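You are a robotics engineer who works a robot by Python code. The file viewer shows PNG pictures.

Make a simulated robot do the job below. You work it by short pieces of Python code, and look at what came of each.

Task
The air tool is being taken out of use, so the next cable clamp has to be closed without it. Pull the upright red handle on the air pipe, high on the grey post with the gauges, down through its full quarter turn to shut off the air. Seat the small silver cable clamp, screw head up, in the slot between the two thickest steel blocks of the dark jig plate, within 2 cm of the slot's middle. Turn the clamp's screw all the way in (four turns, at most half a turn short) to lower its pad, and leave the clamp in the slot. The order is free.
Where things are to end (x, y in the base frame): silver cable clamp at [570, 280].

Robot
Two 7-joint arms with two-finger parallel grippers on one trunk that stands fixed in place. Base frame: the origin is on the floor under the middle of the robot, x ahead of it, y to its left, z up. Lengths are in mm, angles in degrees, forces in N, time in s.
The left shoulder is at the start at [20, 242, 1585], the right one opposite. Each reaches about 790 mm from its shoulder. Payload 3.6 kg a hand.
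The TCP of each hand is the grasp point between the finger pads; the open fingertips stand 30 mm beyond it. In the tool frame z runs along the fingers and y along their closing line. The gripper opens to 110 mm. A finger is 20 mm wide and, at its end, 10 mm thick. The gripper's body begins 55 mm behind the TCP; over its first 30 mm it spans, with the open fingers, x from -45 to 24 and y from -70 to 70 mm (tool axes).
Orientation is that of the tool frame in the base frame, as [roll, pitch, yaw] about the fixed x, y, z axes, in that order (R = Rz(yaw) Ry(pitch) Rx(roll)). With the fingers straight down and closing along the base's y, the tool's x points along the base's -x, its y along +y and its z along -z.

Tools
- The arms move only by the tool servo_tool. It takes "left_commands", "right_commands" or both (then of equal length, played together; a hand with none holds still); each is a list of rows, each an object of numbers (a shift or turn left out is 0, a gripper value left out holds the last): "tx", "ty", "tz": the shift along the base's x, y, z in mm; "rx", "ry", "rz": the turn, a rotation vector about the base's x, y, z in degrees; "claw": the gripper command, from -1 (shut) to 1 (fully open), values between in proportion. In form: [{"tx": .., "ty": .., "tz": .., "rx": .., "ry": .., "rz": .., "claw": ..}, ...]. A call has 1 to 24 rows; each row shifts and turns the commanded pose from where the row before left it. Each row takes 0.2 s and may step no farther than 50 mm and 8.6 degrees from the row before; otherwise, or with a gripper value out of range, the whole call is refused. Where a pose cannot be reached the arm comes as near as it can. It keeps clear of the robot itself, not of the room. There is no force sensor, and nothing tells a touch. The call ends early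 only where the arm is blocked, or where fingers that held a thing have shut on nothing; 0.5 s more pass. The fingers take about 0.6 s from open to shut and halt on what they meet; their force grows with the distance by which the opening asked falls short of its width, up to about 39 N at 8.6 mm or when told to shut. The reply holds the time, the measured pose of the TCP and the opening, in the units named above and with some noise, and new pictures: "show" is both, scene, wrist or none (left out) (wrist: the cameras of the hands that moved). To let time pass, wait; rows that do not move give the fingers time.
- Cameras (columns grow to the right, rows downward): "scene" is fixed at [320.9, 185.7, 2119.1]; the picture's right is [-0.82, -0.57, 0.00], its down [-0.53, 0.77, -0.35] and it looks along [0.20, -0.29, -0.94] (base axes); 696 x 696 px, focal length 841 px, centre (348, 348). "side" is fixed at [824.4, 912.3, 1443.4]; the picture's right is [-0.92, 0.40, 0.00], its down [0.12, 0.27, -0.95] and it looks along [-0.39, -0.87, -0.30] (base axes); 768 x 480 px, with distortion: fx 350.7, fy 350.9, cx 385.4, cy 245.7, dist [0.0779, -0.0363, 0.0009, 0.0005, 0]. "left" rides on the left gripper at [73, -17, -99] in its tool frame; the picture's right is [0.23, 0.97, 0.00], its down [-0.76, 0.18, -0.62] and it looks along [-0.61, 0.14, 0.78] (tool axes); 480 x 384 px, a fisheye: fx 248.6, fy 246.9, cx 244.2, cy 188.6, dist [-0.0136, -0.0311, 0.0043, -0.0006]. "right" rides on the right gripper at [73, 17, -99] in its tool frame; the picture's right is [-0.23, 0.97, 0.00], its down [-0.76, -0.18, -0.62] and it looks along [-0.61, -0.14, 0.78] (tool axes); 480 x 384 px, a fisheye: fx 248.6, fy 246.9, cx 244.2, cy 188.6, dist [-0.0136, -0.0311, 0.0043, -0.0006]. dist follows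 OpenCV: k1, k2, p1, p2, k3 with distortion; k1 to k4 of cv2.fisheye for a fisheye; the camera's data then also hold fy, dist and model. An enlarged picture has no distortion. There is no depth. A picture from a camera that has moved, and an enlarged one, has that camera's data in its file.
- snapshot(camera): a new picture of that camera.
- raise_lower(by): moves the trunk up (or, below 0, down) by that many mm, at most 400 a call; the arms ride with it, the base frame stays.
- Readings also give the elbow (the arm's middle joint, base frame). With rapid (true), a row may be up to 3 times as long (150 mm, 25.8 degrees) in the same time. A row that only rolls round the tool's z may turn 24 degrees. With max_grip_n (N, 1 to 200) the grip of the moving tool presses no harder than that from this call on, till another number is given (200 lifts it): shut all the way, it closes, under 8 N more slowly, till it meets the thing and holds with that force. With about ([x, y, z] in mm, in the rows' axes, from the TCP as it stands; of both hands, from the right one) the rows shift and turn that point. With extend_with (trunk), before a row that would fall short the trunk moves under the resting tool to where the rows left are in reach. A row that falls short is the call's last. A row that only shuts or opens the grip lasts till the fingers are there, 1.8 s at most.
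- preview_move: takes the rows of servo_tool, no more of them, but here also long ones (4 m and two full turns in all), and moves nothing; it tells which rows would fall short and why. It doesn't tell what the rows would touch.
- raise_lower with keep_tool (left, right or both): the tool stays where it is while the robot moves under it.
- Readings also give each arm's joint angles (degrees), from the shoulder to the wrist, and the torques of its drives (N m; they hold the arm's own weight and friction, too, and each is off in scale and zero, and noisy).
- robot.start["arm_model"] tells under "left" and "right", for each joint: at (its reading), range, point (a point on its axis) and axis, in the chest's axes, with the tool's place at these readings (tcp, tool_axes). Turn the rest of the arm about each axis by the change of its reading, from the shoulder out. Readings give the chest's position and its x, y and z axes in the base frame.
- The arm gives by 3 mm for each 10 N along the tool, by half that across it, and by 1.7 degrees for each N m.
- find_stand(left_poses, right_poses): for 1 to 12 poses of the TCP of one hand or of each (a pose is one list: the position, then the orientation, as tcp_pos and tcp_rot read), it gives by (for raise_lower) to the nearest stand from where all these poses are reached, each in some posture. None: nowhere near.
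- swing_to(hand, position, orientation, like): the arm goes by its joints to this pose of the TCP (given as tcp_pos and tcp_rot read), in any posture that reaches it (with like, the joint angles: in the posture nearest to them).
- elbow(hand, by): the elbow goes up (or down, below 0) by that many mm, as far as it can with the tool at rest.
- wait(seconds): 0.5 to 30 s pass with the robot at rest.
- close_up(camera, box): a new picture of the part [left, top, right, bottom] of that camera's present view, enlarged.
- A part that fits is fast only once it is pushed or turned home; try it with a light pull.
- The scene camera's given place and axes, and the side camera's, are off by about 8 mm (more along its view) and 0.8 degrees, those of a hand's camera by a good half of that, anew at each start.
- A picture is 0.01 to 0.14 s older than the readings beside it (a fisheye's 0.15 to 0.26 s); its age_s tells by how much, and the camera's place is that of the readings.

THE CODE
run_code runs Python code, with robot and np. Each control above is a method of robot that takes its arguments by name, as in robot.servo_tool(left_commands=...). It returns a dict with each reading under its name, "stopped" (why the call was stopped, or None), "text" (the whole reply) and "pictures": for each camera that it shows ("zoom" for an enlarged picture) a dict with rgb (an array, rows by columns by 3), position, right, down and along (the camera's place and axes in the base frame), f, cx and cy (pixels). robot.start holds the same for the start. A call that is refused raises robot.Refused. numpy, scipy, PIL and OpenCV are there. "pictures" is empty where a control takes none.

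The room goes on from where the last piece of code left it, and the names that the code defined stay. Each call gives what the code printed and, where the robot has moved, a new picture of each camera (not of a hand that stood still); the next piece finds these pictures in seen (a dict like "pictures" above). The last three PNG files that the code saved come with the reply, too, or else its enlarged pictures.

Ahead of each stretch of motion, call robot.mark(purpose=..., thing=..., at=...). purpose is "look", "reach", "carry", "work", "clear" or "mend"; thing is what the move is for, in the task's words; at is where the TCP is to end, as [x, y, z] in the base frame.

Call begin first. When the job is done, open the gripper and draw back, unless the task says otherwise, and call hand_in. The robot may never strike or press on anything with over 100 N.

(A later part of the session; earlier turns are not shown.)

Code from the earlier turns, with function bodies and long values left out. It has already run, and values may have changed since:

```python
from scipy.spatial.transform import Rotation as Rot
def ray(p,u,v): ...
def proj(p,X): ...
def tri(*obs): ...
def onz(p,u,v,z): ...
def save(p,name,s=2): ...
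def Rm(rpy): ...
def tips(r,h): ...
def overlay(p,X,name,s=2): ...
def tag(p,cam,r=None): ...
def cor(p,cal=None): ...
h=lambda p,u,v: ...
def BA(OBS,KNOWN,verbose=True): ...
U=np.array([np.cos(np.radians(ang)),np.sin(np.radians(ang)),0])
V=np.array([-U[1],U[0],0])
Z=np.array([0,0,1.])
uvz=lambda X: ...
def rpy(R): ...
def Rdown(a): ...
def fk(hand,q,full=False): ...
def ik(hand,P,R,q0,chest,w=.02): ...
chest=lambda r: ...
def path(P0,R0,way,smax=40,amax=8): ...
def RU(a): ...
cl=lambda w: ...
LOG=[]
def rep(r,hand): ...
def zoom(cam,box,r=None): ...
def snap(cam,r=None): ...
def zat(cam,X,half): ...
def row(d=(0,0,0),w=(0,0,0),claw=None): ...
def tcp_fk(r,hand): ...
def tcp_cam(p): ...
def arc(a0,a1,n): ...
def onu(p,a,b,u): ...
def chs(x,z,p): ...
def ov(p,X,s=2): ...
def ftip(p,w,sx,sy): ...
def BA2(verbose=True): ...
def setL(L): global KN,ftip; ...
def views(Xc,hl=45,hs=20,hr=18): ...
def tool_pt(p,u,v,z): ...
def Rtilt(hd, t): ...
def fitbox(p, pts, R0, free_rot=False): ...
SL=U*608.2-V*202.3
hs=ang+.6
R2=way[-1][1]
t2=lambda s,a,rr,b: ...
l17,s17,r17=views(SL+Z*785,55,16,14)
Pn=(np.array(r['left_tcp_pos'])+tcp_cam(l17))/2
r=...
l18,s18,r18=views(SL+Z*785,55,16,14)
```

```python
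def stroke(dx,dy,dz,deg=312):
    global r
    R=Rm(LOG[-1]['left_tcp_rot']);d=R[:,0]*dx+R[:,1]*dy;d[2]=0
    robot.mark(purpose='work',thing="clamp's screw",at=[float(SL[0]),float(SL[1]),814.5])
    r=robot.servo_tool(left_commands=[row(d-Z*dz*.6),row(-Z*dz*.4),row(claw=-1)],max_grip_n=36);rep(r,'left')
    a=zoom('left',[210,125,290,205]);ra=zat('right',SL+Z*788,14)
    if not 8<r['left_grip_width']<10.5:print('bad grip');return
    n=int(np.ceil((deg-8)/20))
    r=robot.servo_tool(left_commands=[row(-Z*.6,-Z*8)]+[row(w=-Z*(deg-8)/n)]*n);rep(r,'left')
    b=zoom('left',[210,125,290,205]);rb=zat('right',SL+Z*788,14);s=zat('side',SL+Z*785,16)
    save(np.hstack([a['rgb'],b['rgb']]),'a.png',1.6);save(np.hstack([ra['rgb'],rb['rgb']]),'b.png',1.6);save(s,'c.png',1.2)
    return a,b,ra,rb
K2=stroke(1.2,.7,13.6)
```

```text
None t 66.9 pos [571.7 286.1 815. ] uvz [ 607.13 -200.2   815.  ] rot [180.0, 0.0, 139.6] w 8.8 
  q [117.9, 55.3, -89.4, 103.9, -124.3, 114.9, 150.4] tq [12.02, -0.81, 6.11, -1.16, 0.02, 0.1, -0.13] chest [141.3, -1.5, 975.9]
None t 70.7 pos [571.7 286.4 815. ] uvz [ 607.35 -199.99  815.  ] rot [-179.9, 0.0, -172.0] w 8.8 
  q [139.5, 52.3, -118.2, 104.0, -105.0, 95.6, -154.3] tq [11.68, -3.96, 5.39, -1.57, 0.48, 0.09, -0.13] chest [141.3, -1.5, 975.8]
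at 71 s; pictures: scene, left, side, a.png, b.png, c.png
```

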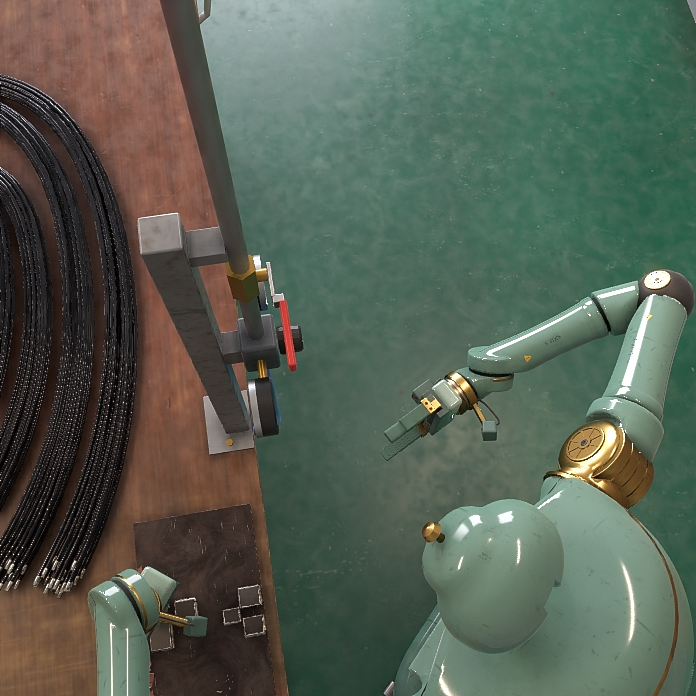

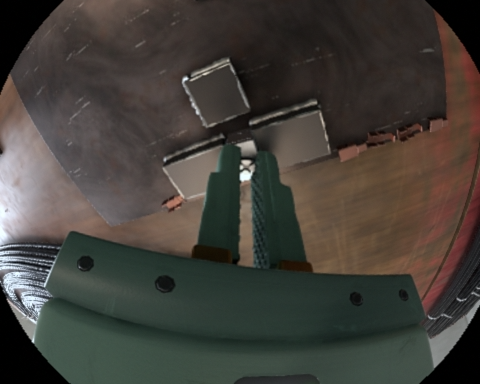

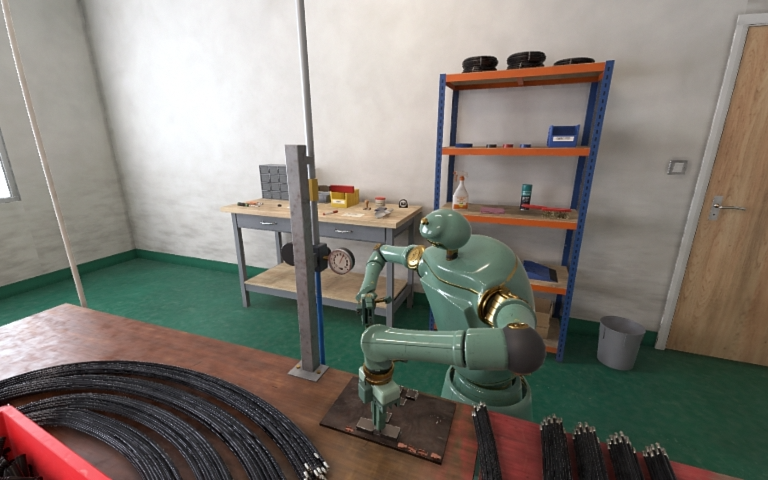

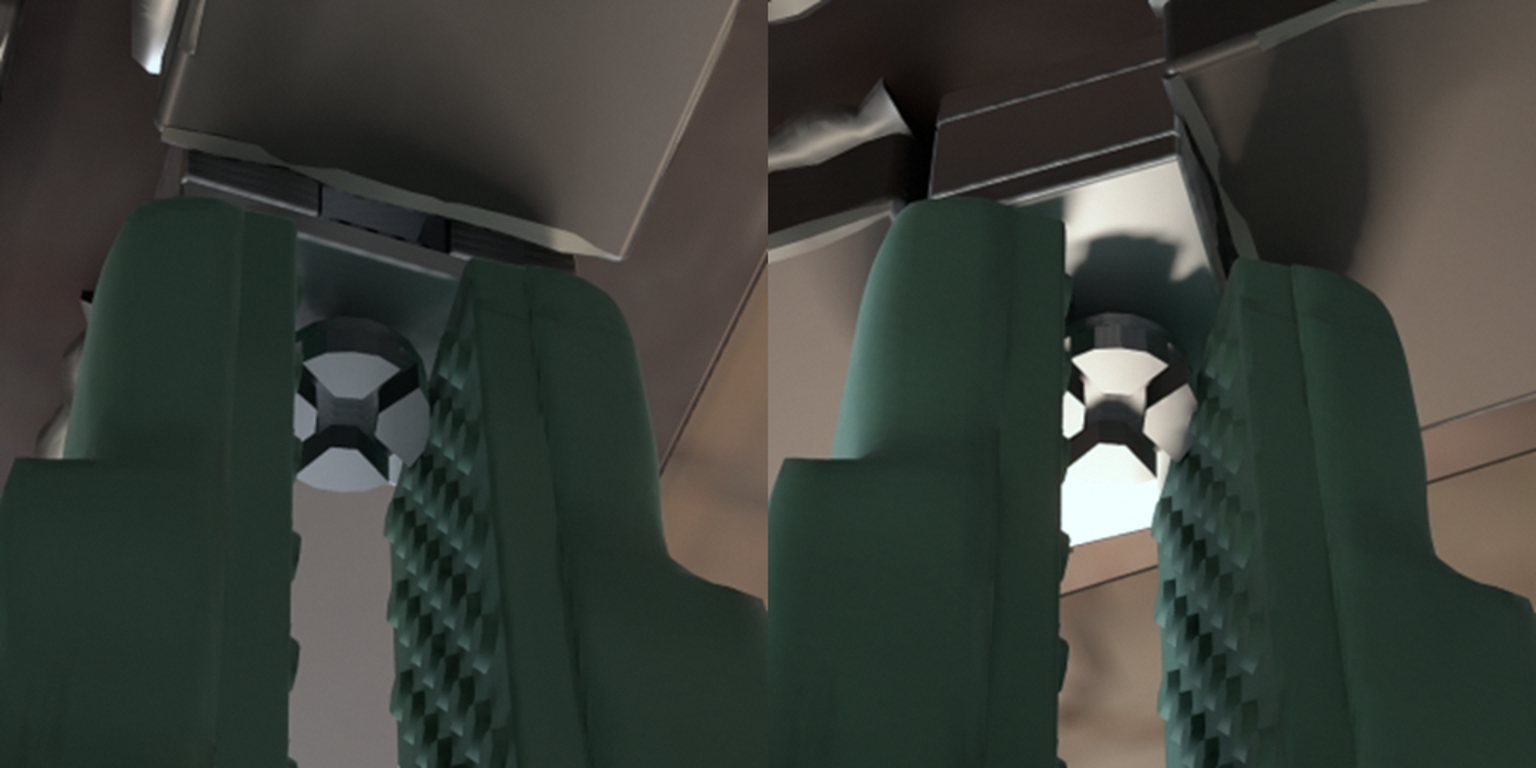

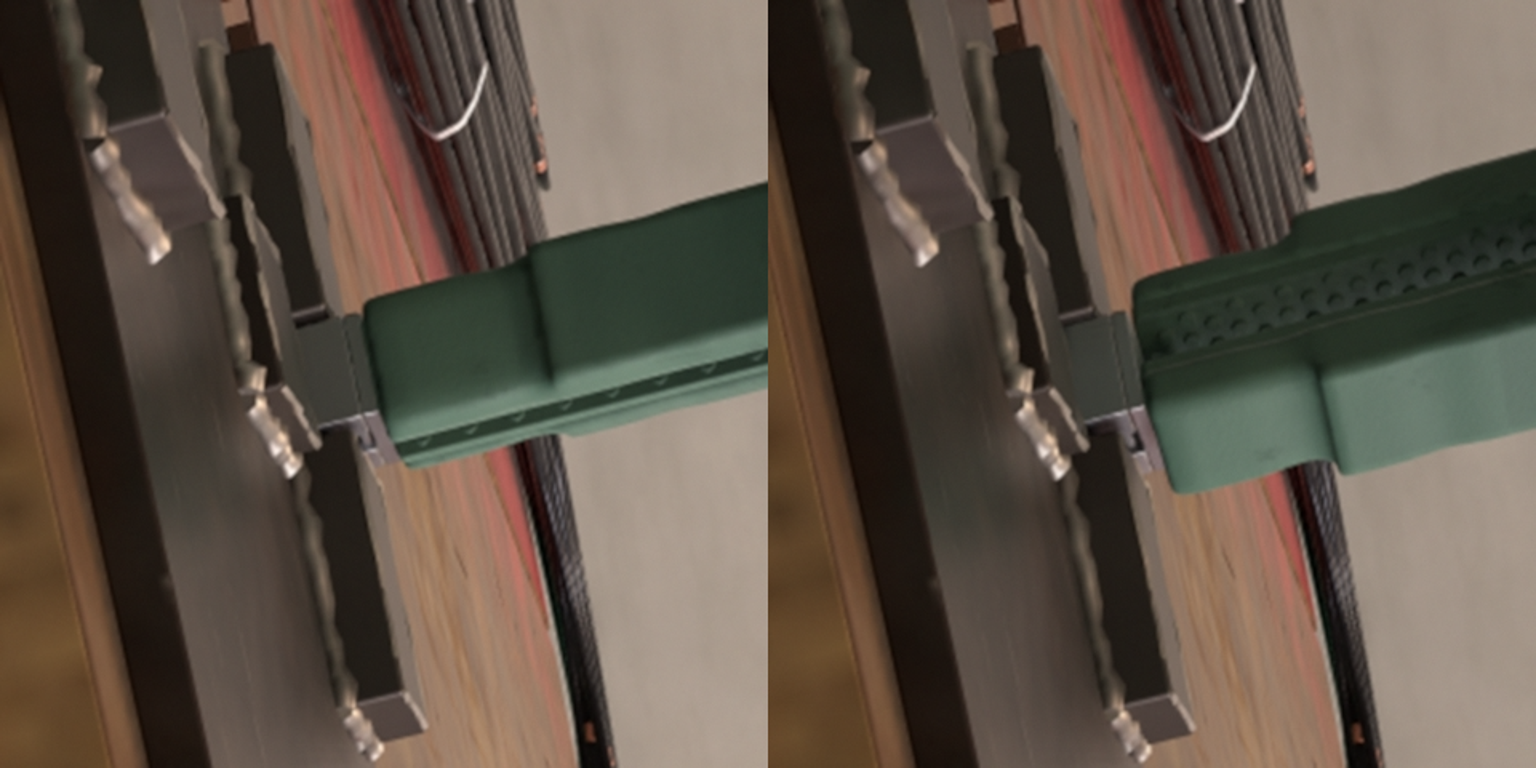

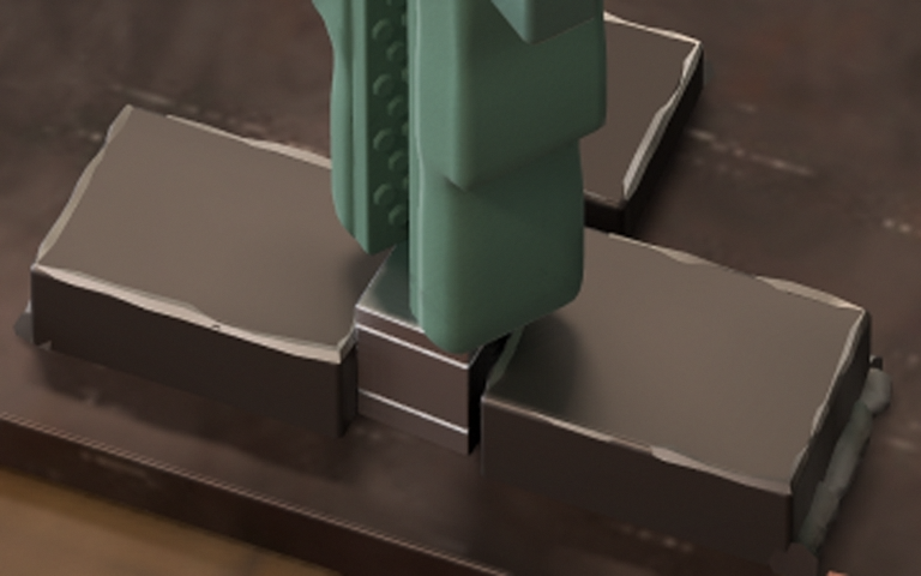

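```python
def back(deg=312):
    global r
    robot.mark(purpose='reach',thing="clamp's screw",at=[float(SL[0]),float(SL[1]),815])
    r=robot.servo_tool(left_commands=[row(claw=cl(23)),row(Z*10),row(Z*6)]);rep(r,'left')
    s0=zat('side',SL+Z*785,16)
    if r['left_grip_width']<19 or r['left_tcp_pos'][2]<827:print('not clear');return
    n=int(np.ceil(deg/21))
    r=robot.servo_tool(left_commands=[row(w=Z*deg/n)]*n);rep(r,'left')
    return views(SL+Z*785,55,16,14)
l19,s19,r19=back()
```

```text
None t 71.9 pos [573.3 286.8 830.8] uvz [ 608.76 -200.84  830.8 ] rot [-179.9, 0.1, -172.6] w 22.8 
  q [141.2, 52.1, -117.9, 103.4, -104.4, 97.6, -156.4] tq [13.09, -3.98, 6.36, -2.28, 0.06, 0.03, -0.1] chest [141.5, -1.4, 975.7]
None t 75.4 pos [572.3 285.  829.4] uvz [ 606.78 -201.41  829.4 ] rot [-180.0, -0.1, 140.0] w 22.8 
  q [121.8, 55.2, -91.6, 103.6, -122.3, 115.5, 150.1] tq [12.96, -0.64, 7.19, -1.04, 0.07, 0.04, 0.03] chest [142.5, -0.1, 975.5]
at 75 s; pictures: scene, left, side, a.png, b.png, c.png
```

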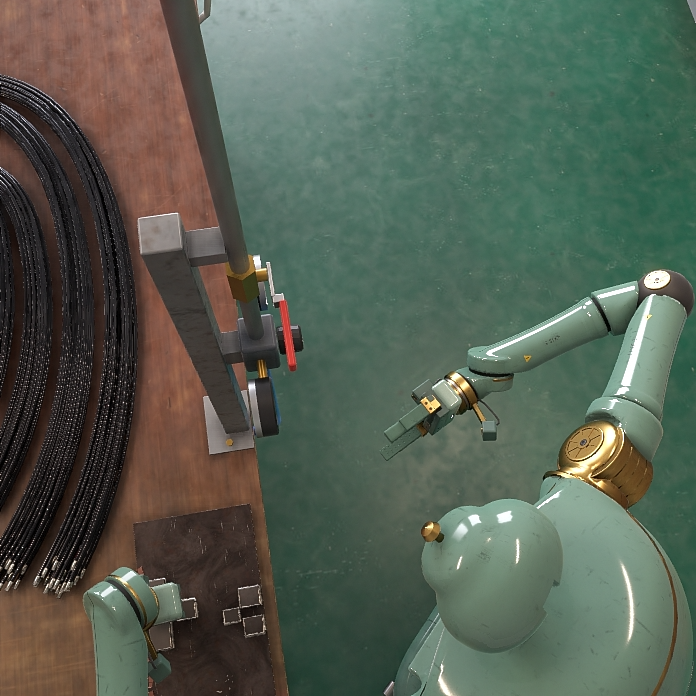

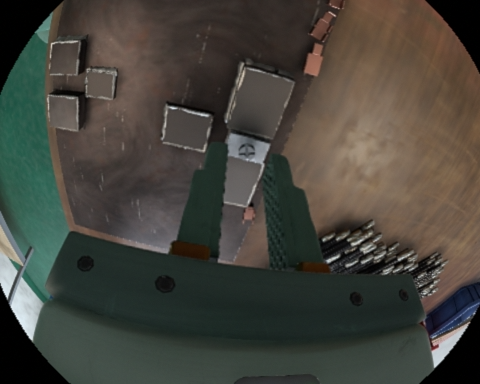

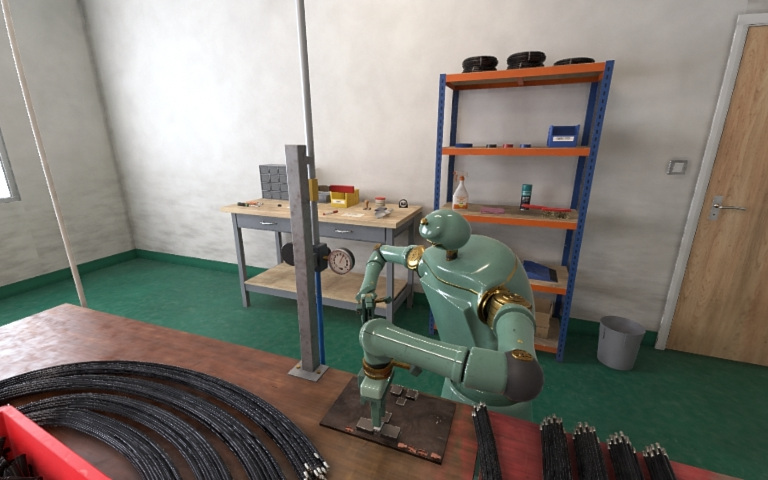

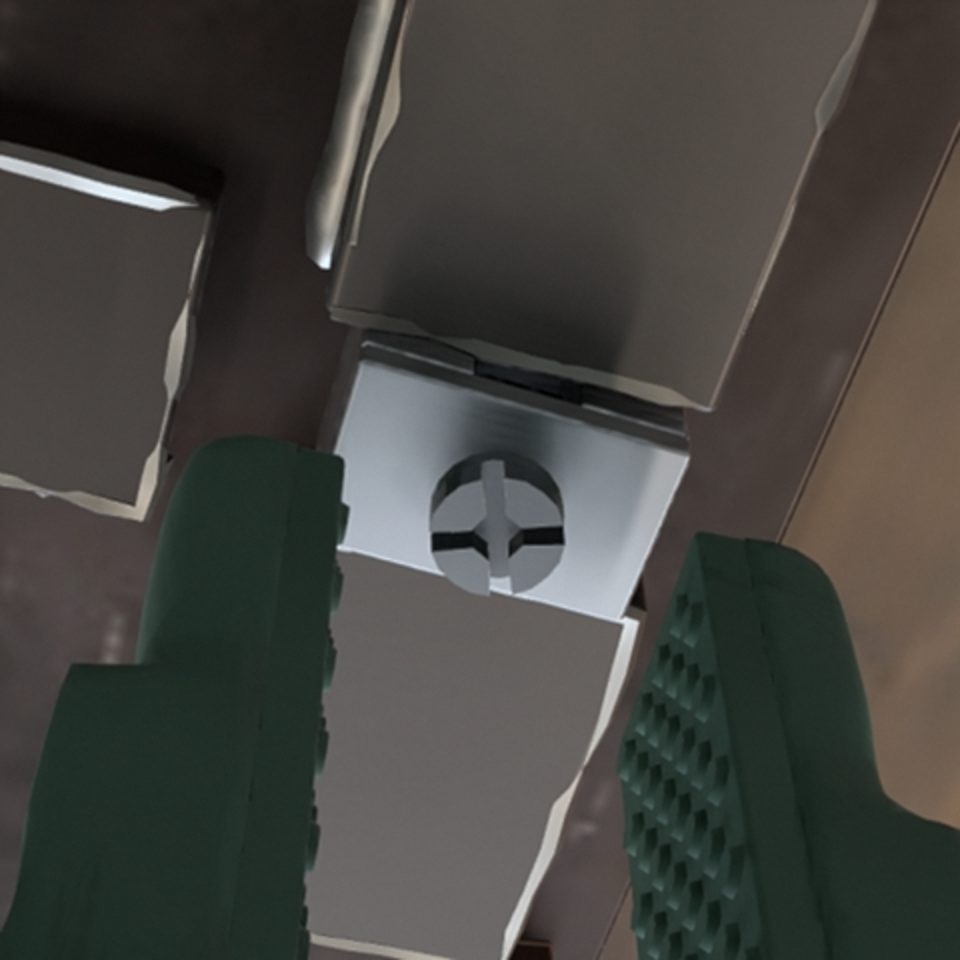

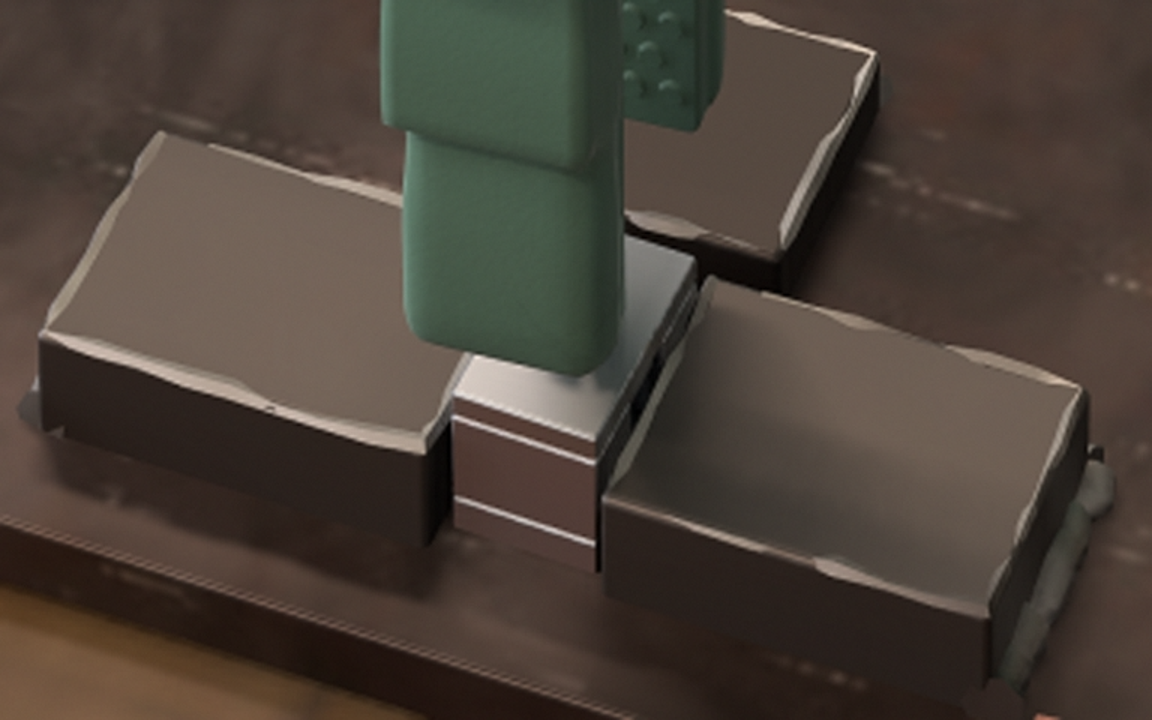

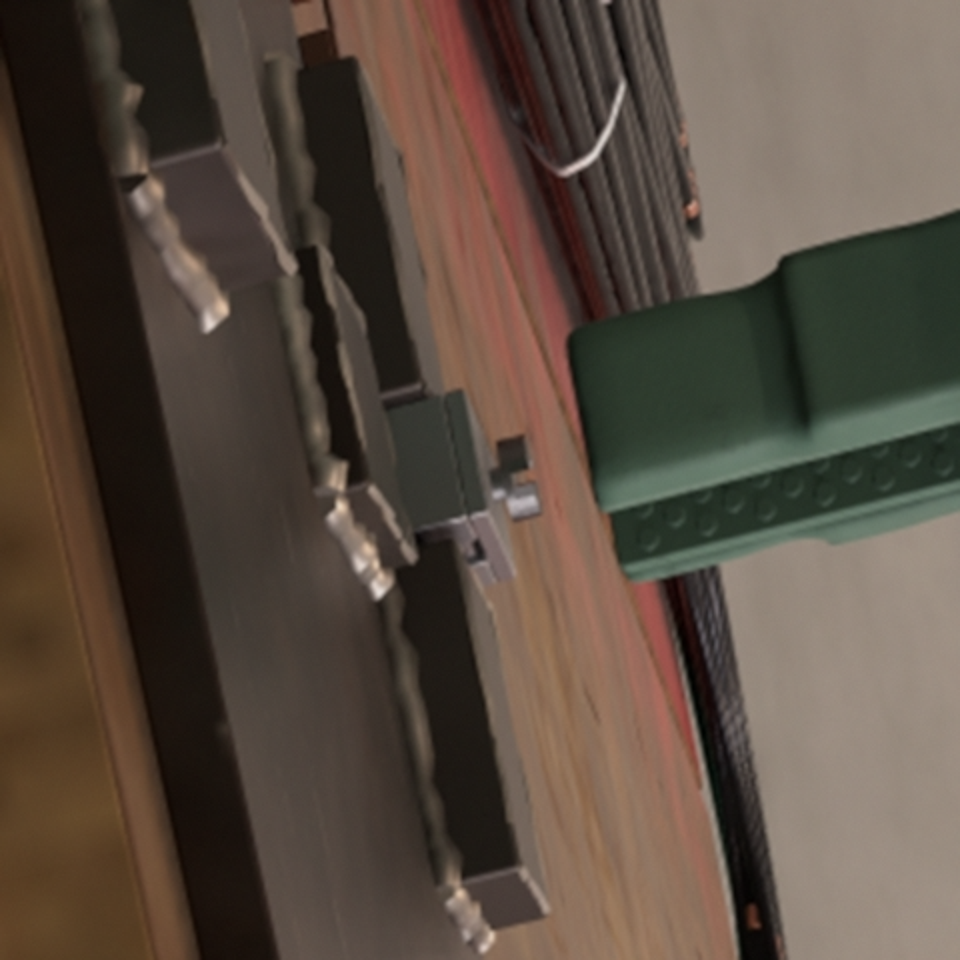

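```python
K3=stroke(.8,.5,13.8)
if K3:
    l20,s20,r20=back();save(np.hstack([K3[0]['rgb'],K3[1]['rgb'],K3[3]['rgb']]),'b.png',1.2)
```

```text
None t 76.7 pos [572.7 284.1 815.7] uvz [ 606.43 -202.33  815.7 ] rot [-179.9, 0.0, 139.7] w 8.9 
  q [119.9, 55.4, -91.6, 103.8, -122.7, 113.7, 150.7] tq [13.74, -1.35, 6.86, -0.59, -0.03, -0.05, 0.02] chest [142.6, -0.0, 975.5]
None t 80.6 pos [572.6 284.2 815.2] uvz [ 606.43 -202.19  815.2 ] rot [-179.5, -0.1, -172.8] w 8.9 
  q [139.7, 52.7, -118.1, 104.2, -104.7, 95.4, -155.3] tq [13.05, -2.42, 5.26, -1.8, 0.07, 0.61, -0.11] chest [142.8, -0.1, 975.7]
None t 82.0 pos [571.4 286.  830.4] uvz [ 606.85 -200.06  830.4 ] rot [-179.9, -0.3, -172.4] w 23.1 
  q [141.6, 52.2, -117.9, 103.5, -104.3, 98.1, -156.4] tq [13.46, -3.79, 6.37, -2.36, 0.13, 0.03, 0.0] chest [142.5, -0.0, 975.8]
None t 85.5 pos [571.9 286.1 830.9] uvz [ 607.28 -200.35  830.9 ] rot [-179.6, -0.1, 140.0] w 23.1 
  q [122.6, 55.2, -92.4, 103.3, -121.6, 115.3, 149.9] tq [12.59, -1.87, 6.64, -0.9, -0.02, -0.04, -0.04] chest [142.3, -0.0, 975.9]
at 85 s; pictures: scene, side, a.png, c.png, b.png
```

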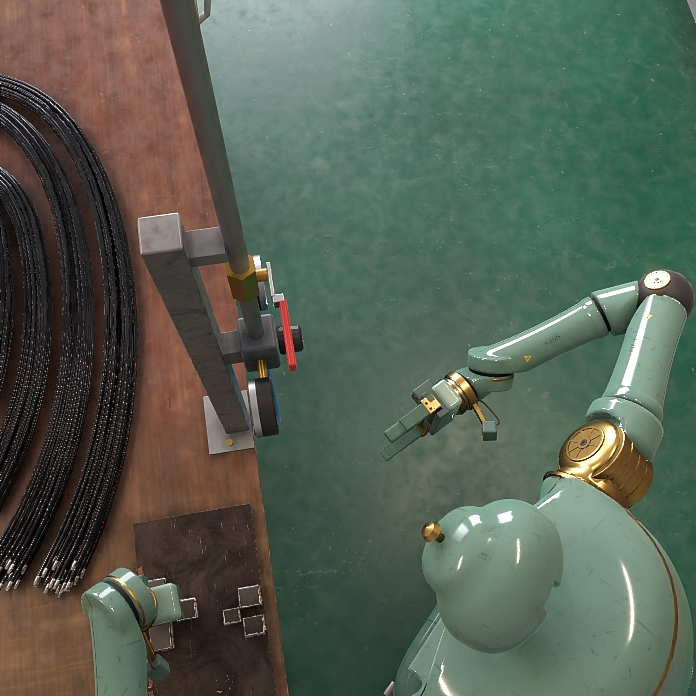

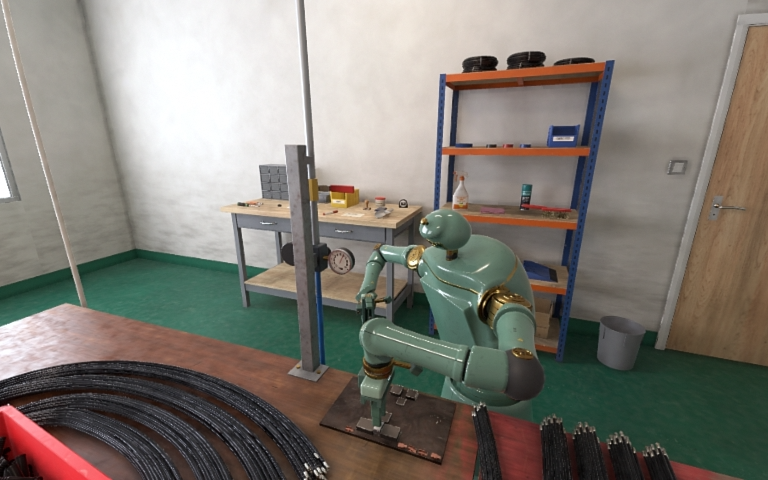

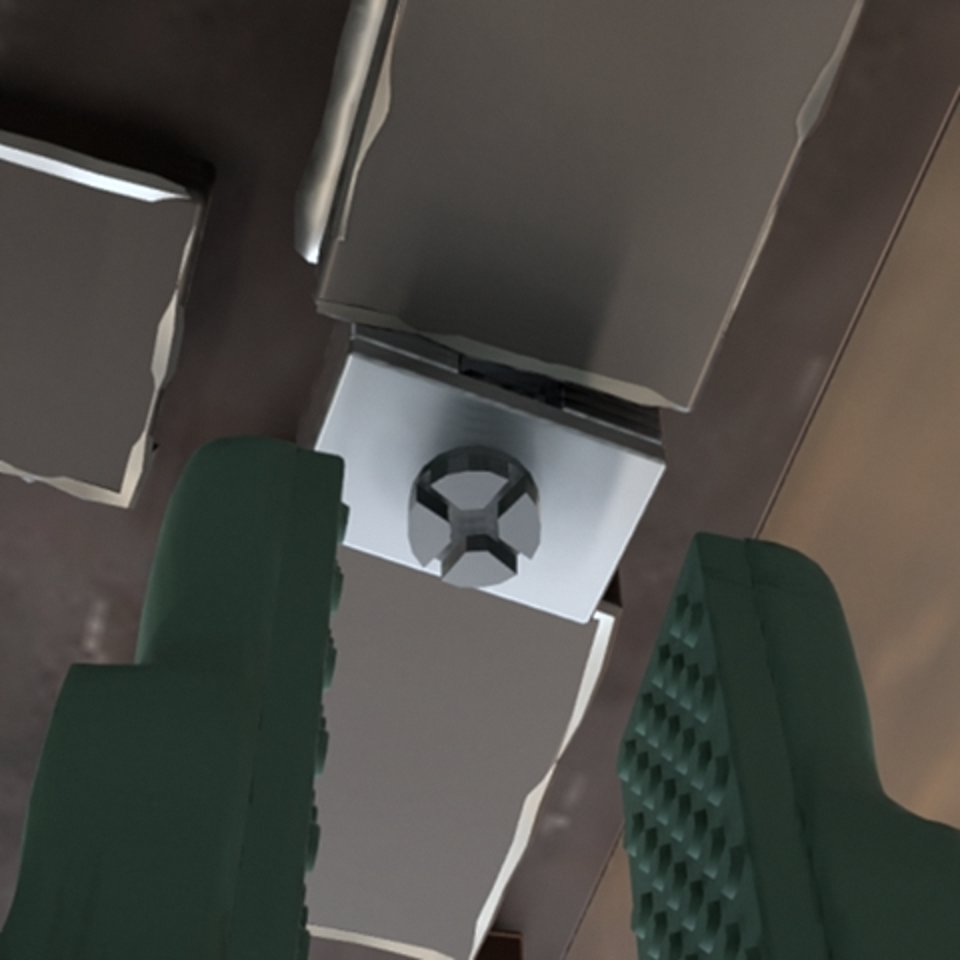

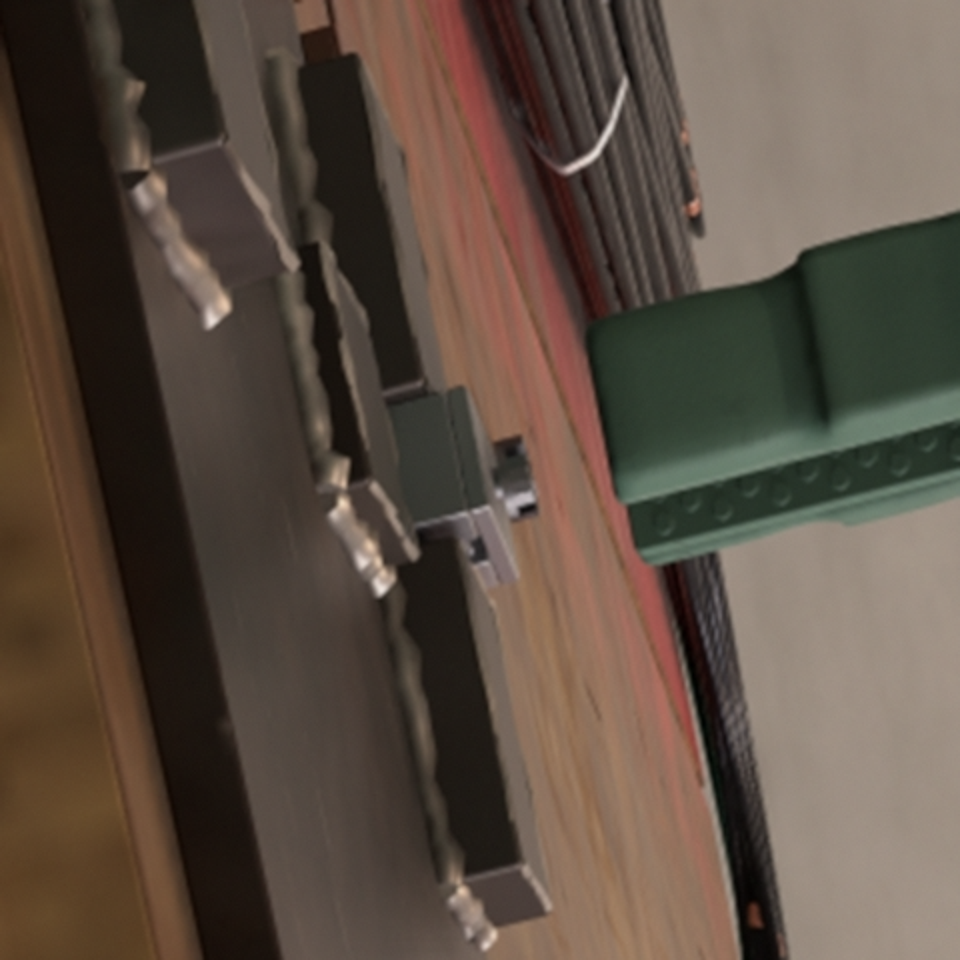

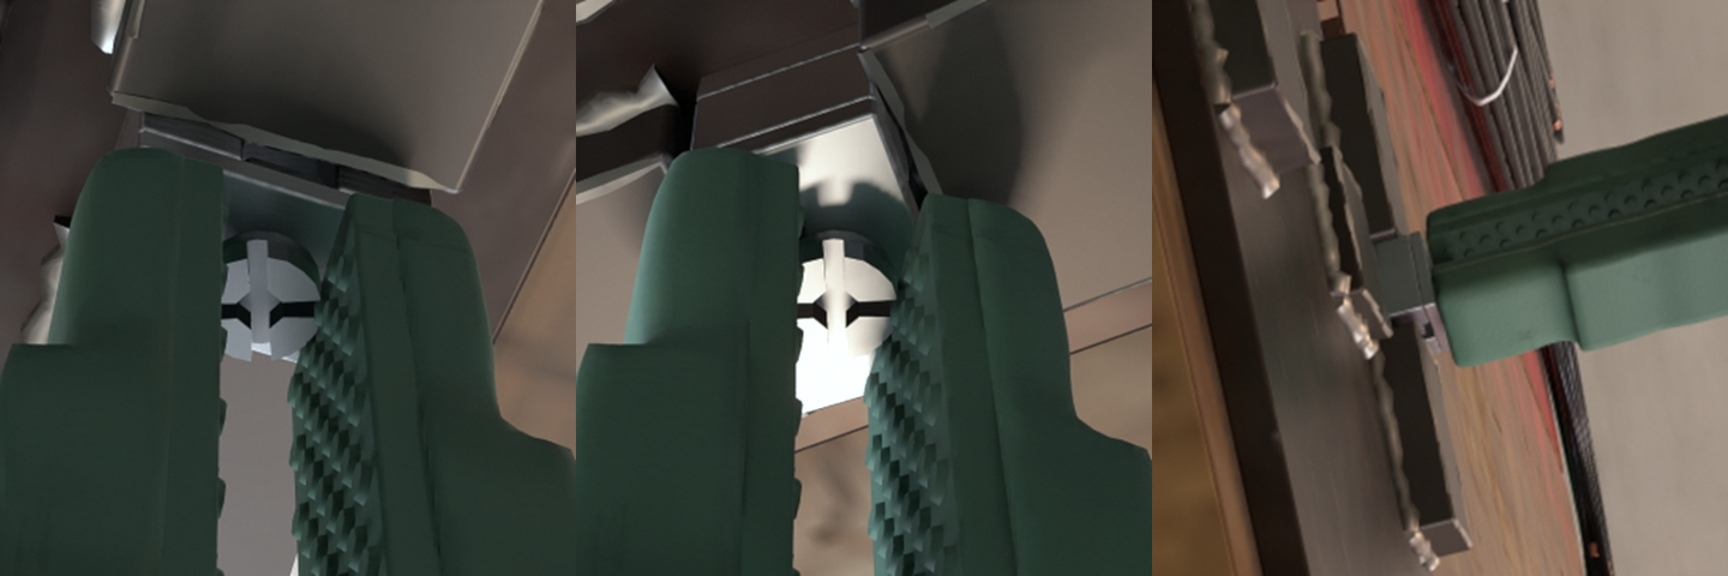

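```python
def meas(l,rr,ct,fn,cs):
    g=onu(rr,fn[0]/2,fn[1]/2,588)[2]-onu(rr,ct[0]/2,ct[1]/2,594.5)[2]+.1
    c=(tool_pt(l,cs[0][0]/2,cs[0][1]/2,30.2+g)+tool_pt(l,cs[1][0]/2,cs[1][1]/2,30.2+g))/2;print('gap',g,'off',c);return c[0],c[1]+.1,g
dx,dy,g=meas(l20,r20,(490,506),(586,326),[(351,350),(588,624)])
if abs(dx)<2 and abs(dy)<2 and 16<g<19:
    K4=stroke(dx,dy,g-1.0)
    if K4:
        l21,s21,r21=back();save(np.hstack([K4[0]['rgb'],K4[1]['rgb'],K4[3]['rgb']]),'b.png',1.2)
```

```text
gap 17.623935161267106 off [-0.89 -0.5  47.82]
None t 86.8 pos [573.  284.9 815.4] uvz [ 607.21 -201.97  815.4 ] rot [-179.8, -0.1, 139.4] w 9.1 
  q [120.3, 55.3, -92.3, 103.7, -122.1, 113.0, 150.8] tq [12.59, -0.17, 5.8, -0.3, 0.03, 0.04, 0.02] chest [142.3, -0.2, 975.9]
None t 90.7 pos [573.  285.  815.2] uvz [ 607.28 -201.9   815.2 ] rot [-179.9, 0.0, -172.8] w 9.1 
  q [140.3, 51.8, -119.4, 103.9, -104.2, 94.7, -154.7] tq [12.68, -4.15, 5.8, -1.52, 0.35, 0.04, -0.13] chest [143.4, 0.4, 976.6]
None t 92.0 pos [573.5 285.3 831. ] uvz [ 607.85 -202.04  831.  ] rot [-179.9, 0.0, -172.8] w 23.2 
  q [142.1, 51.6, -119.0, 103.3, -103.5, 96.9, -156.2] tq [13.58, -3.64, 6.71, -2.53, 0.12, 0.09, 0.0] chest [143.5, 0.4, 976.6]
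None t 95.3 pos [573.6 284.9 828.8] uvz [ 607.64 -202.39  828.8 ] rot [-180.0, -0.2, 139.7] w 23.2 
  q [123.3, 54.9, -93.7, 103.3, -120.9, 114.2, 150.5] tq [12.96, -1.84, 6.45, -1.84, 0.08, -0.03, -0.01] chest [142.7, -0.1, 974.6]
at 95 s; pictures: scene, side, a.png, c.png, b.png
```

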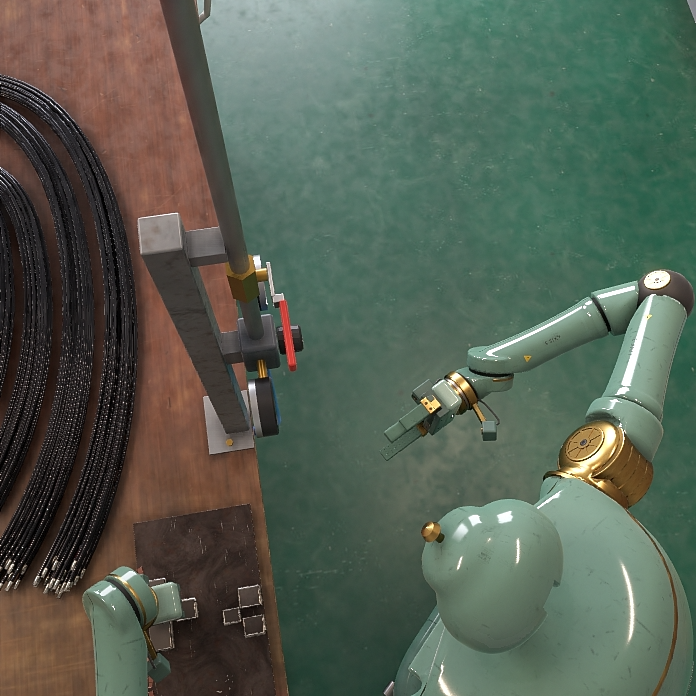

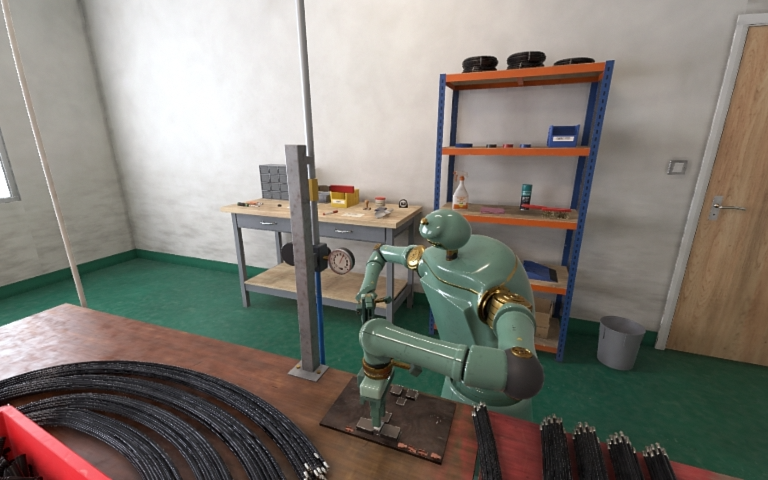

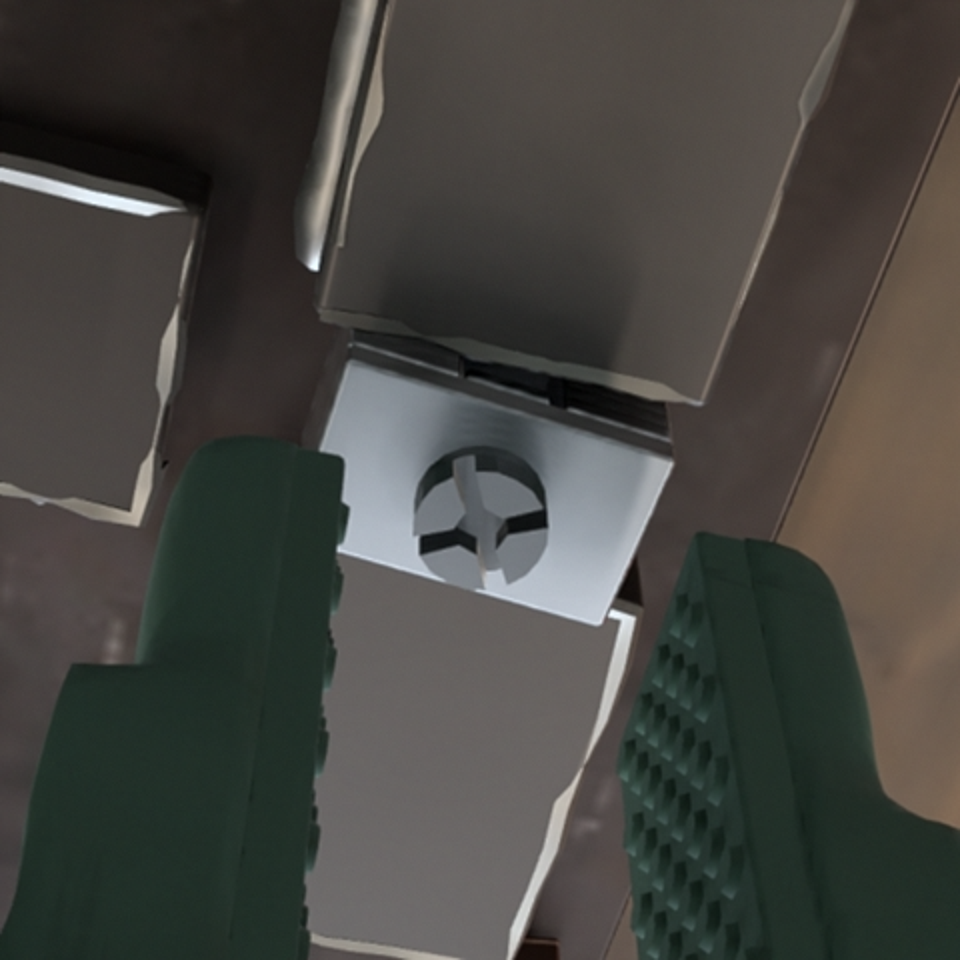

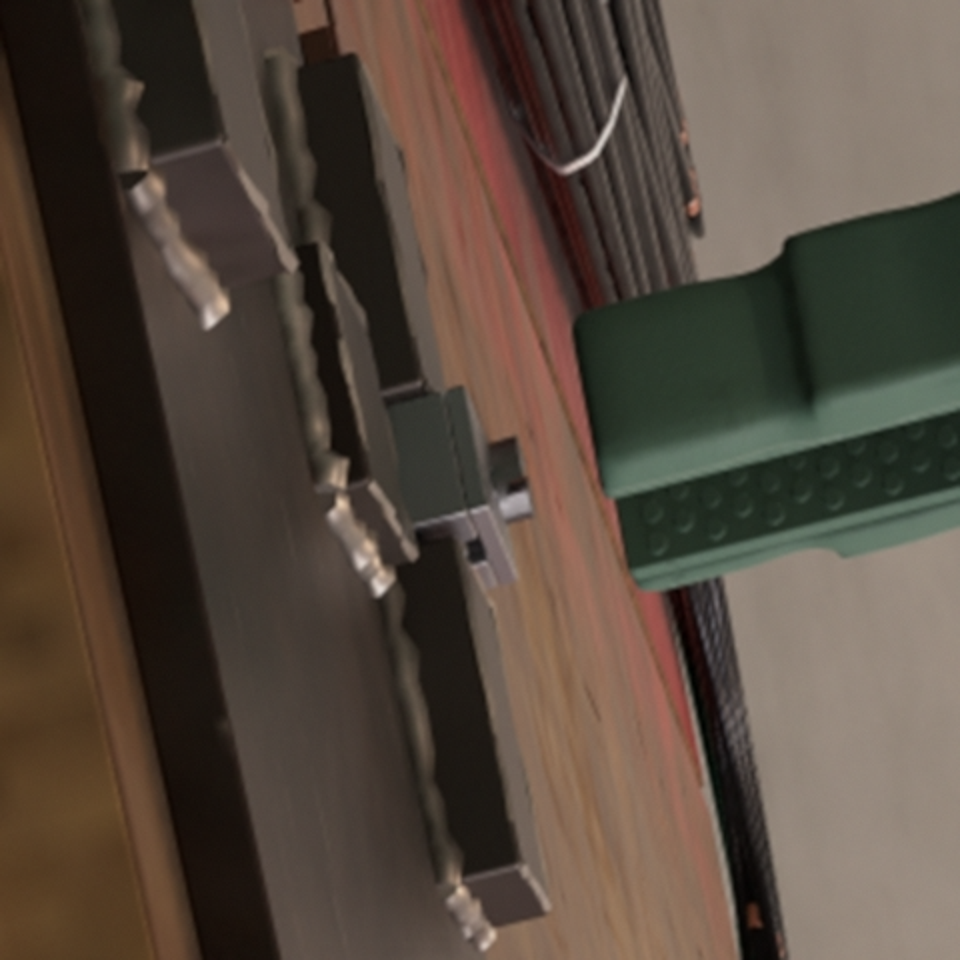

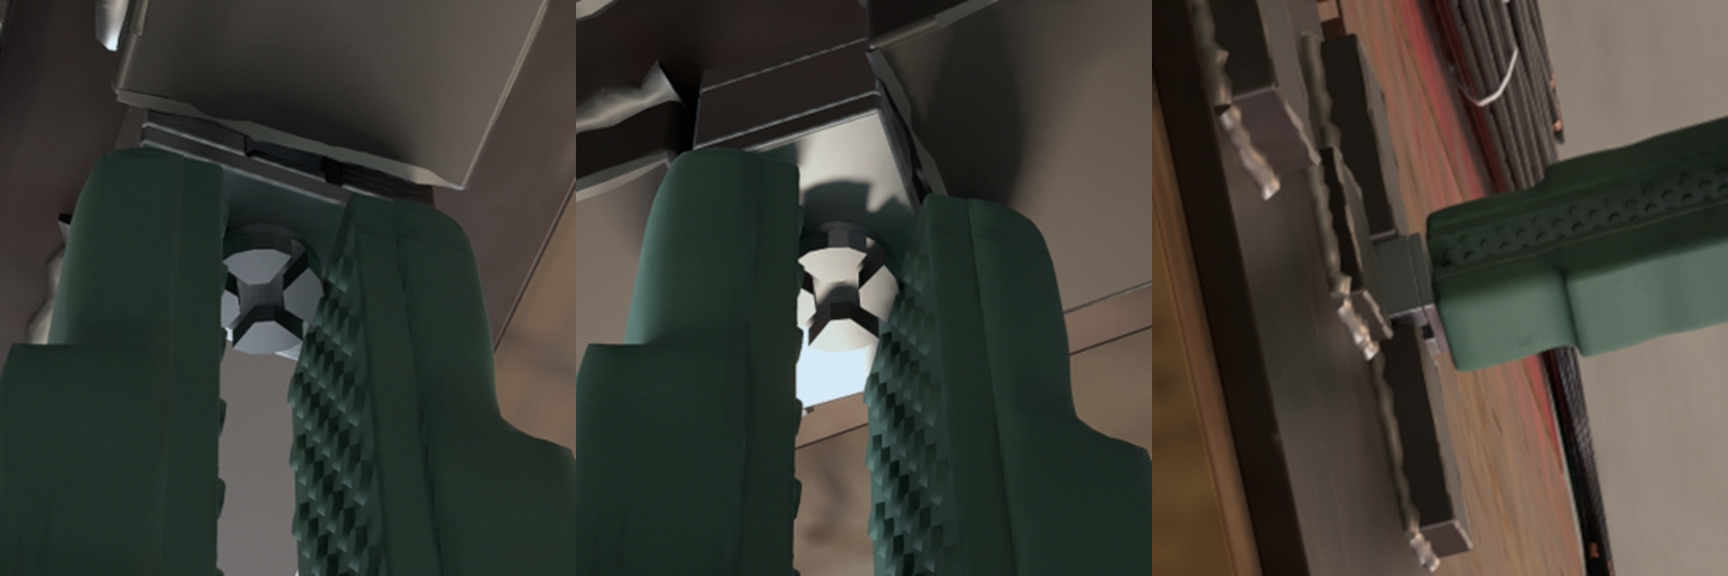

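```python
l21,s21,r21=views(SL+Z*785,55,16,14)
```

```text
at 95 s; pictures: a.png, b.png, c.png
```

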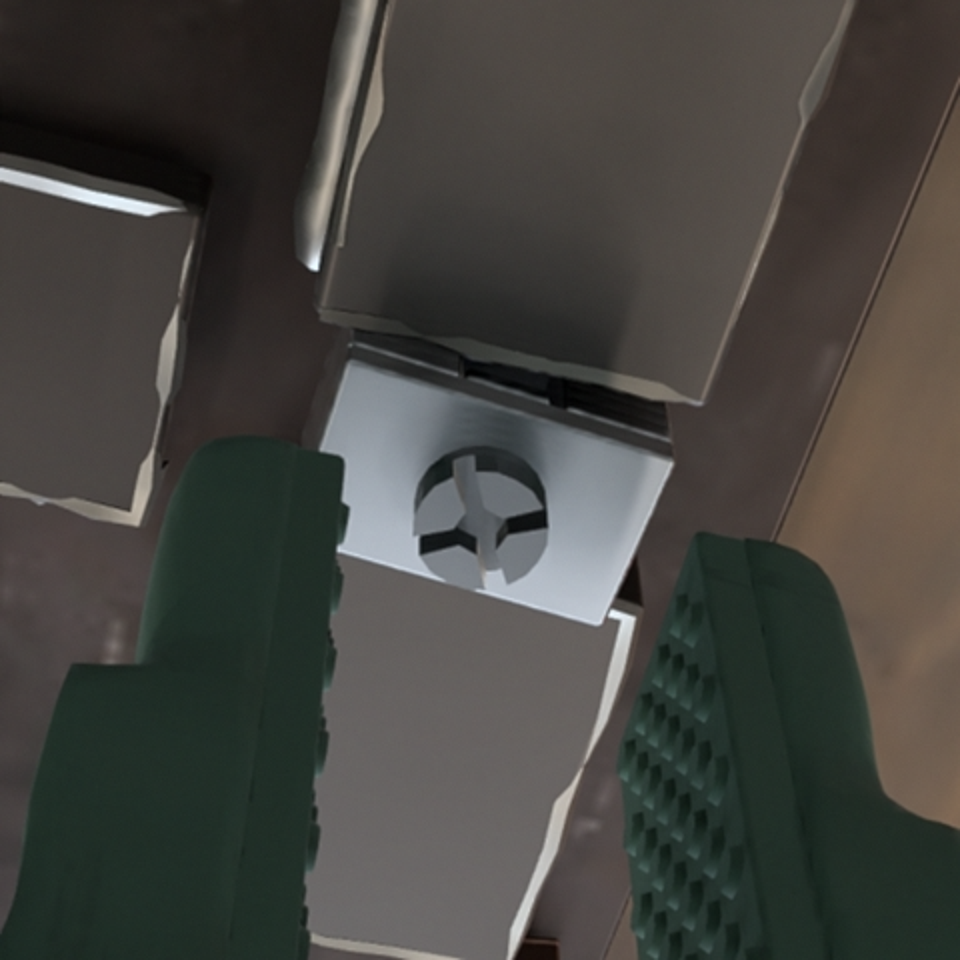

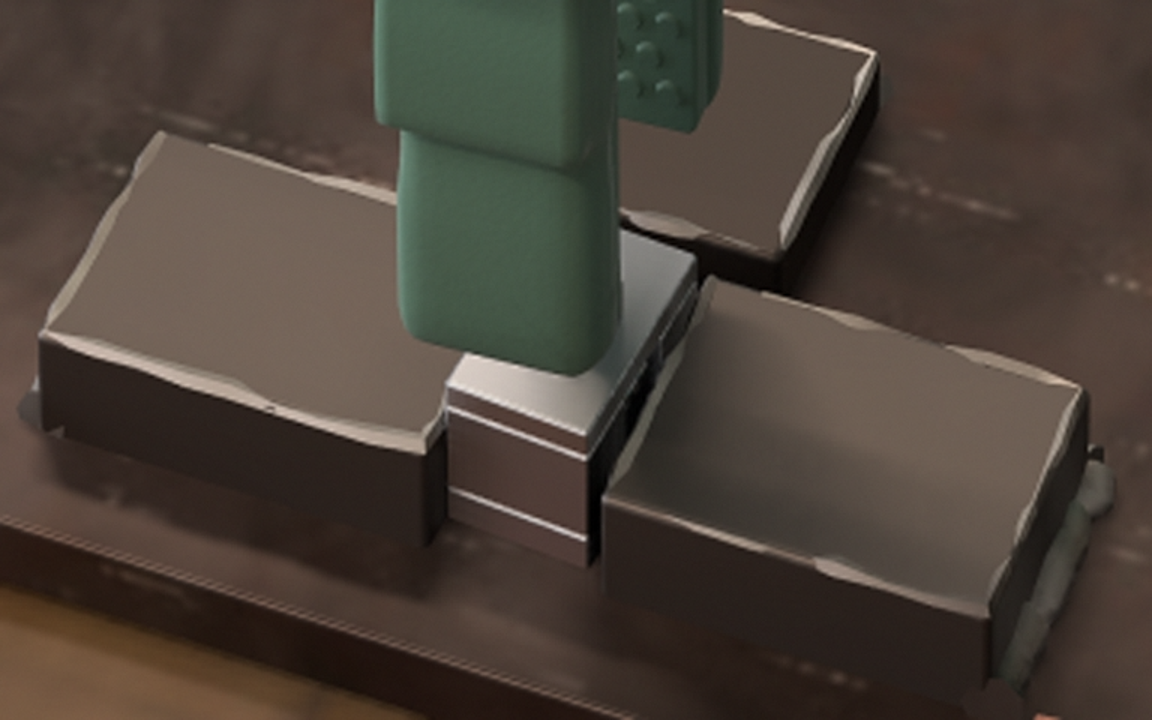

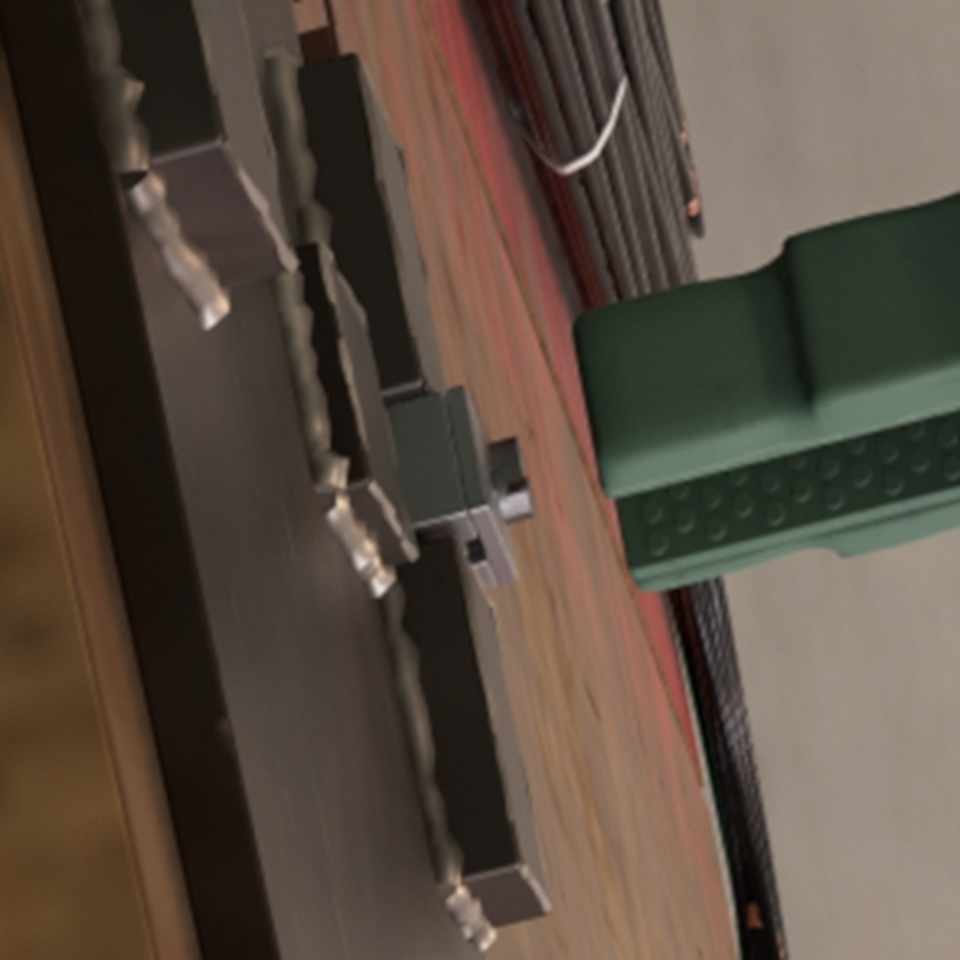

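```python
meas(l21,r21,(489,506),(572,320),[(349,359),(603,627)])
K5=stroke(.2,-.25,14.8,303)
```

```text
gap 16.112731296373774 off [-0.2  -0.48 46.31]
None t 96.7 pos [572.4 285.1 814.1] uvz [ 606.93 -201.41  814.1 ] rot [-179.9, -0.3, 139.5] w 9.1 
  q [121.4, 55.2, -93.7, 103.7, -121.3, 112.3, 151.3] tq [12.21, -1.94, 6.13, -0.58, 0.14, 0.05, 0.01] chest [142.5, -0.1, 974.6]
None t 100.3 pos [571.5 284.9 815.4] uvz [ 606.15 -200.91  815.4 ] rot [-179.9, -0.2, -163.2] w 9.1 
  q [140.6, 51.8, -119.6, 103.8, -103.8, 94.7, -145.5] tq [12.71, -3.54, 6.42, -2.25, -0.03, -0.06, -0.17] chest [142.5, -0.2, 974.5]
at 100 s; pictures: scene, left, side, a.png, b.png, c.png
```

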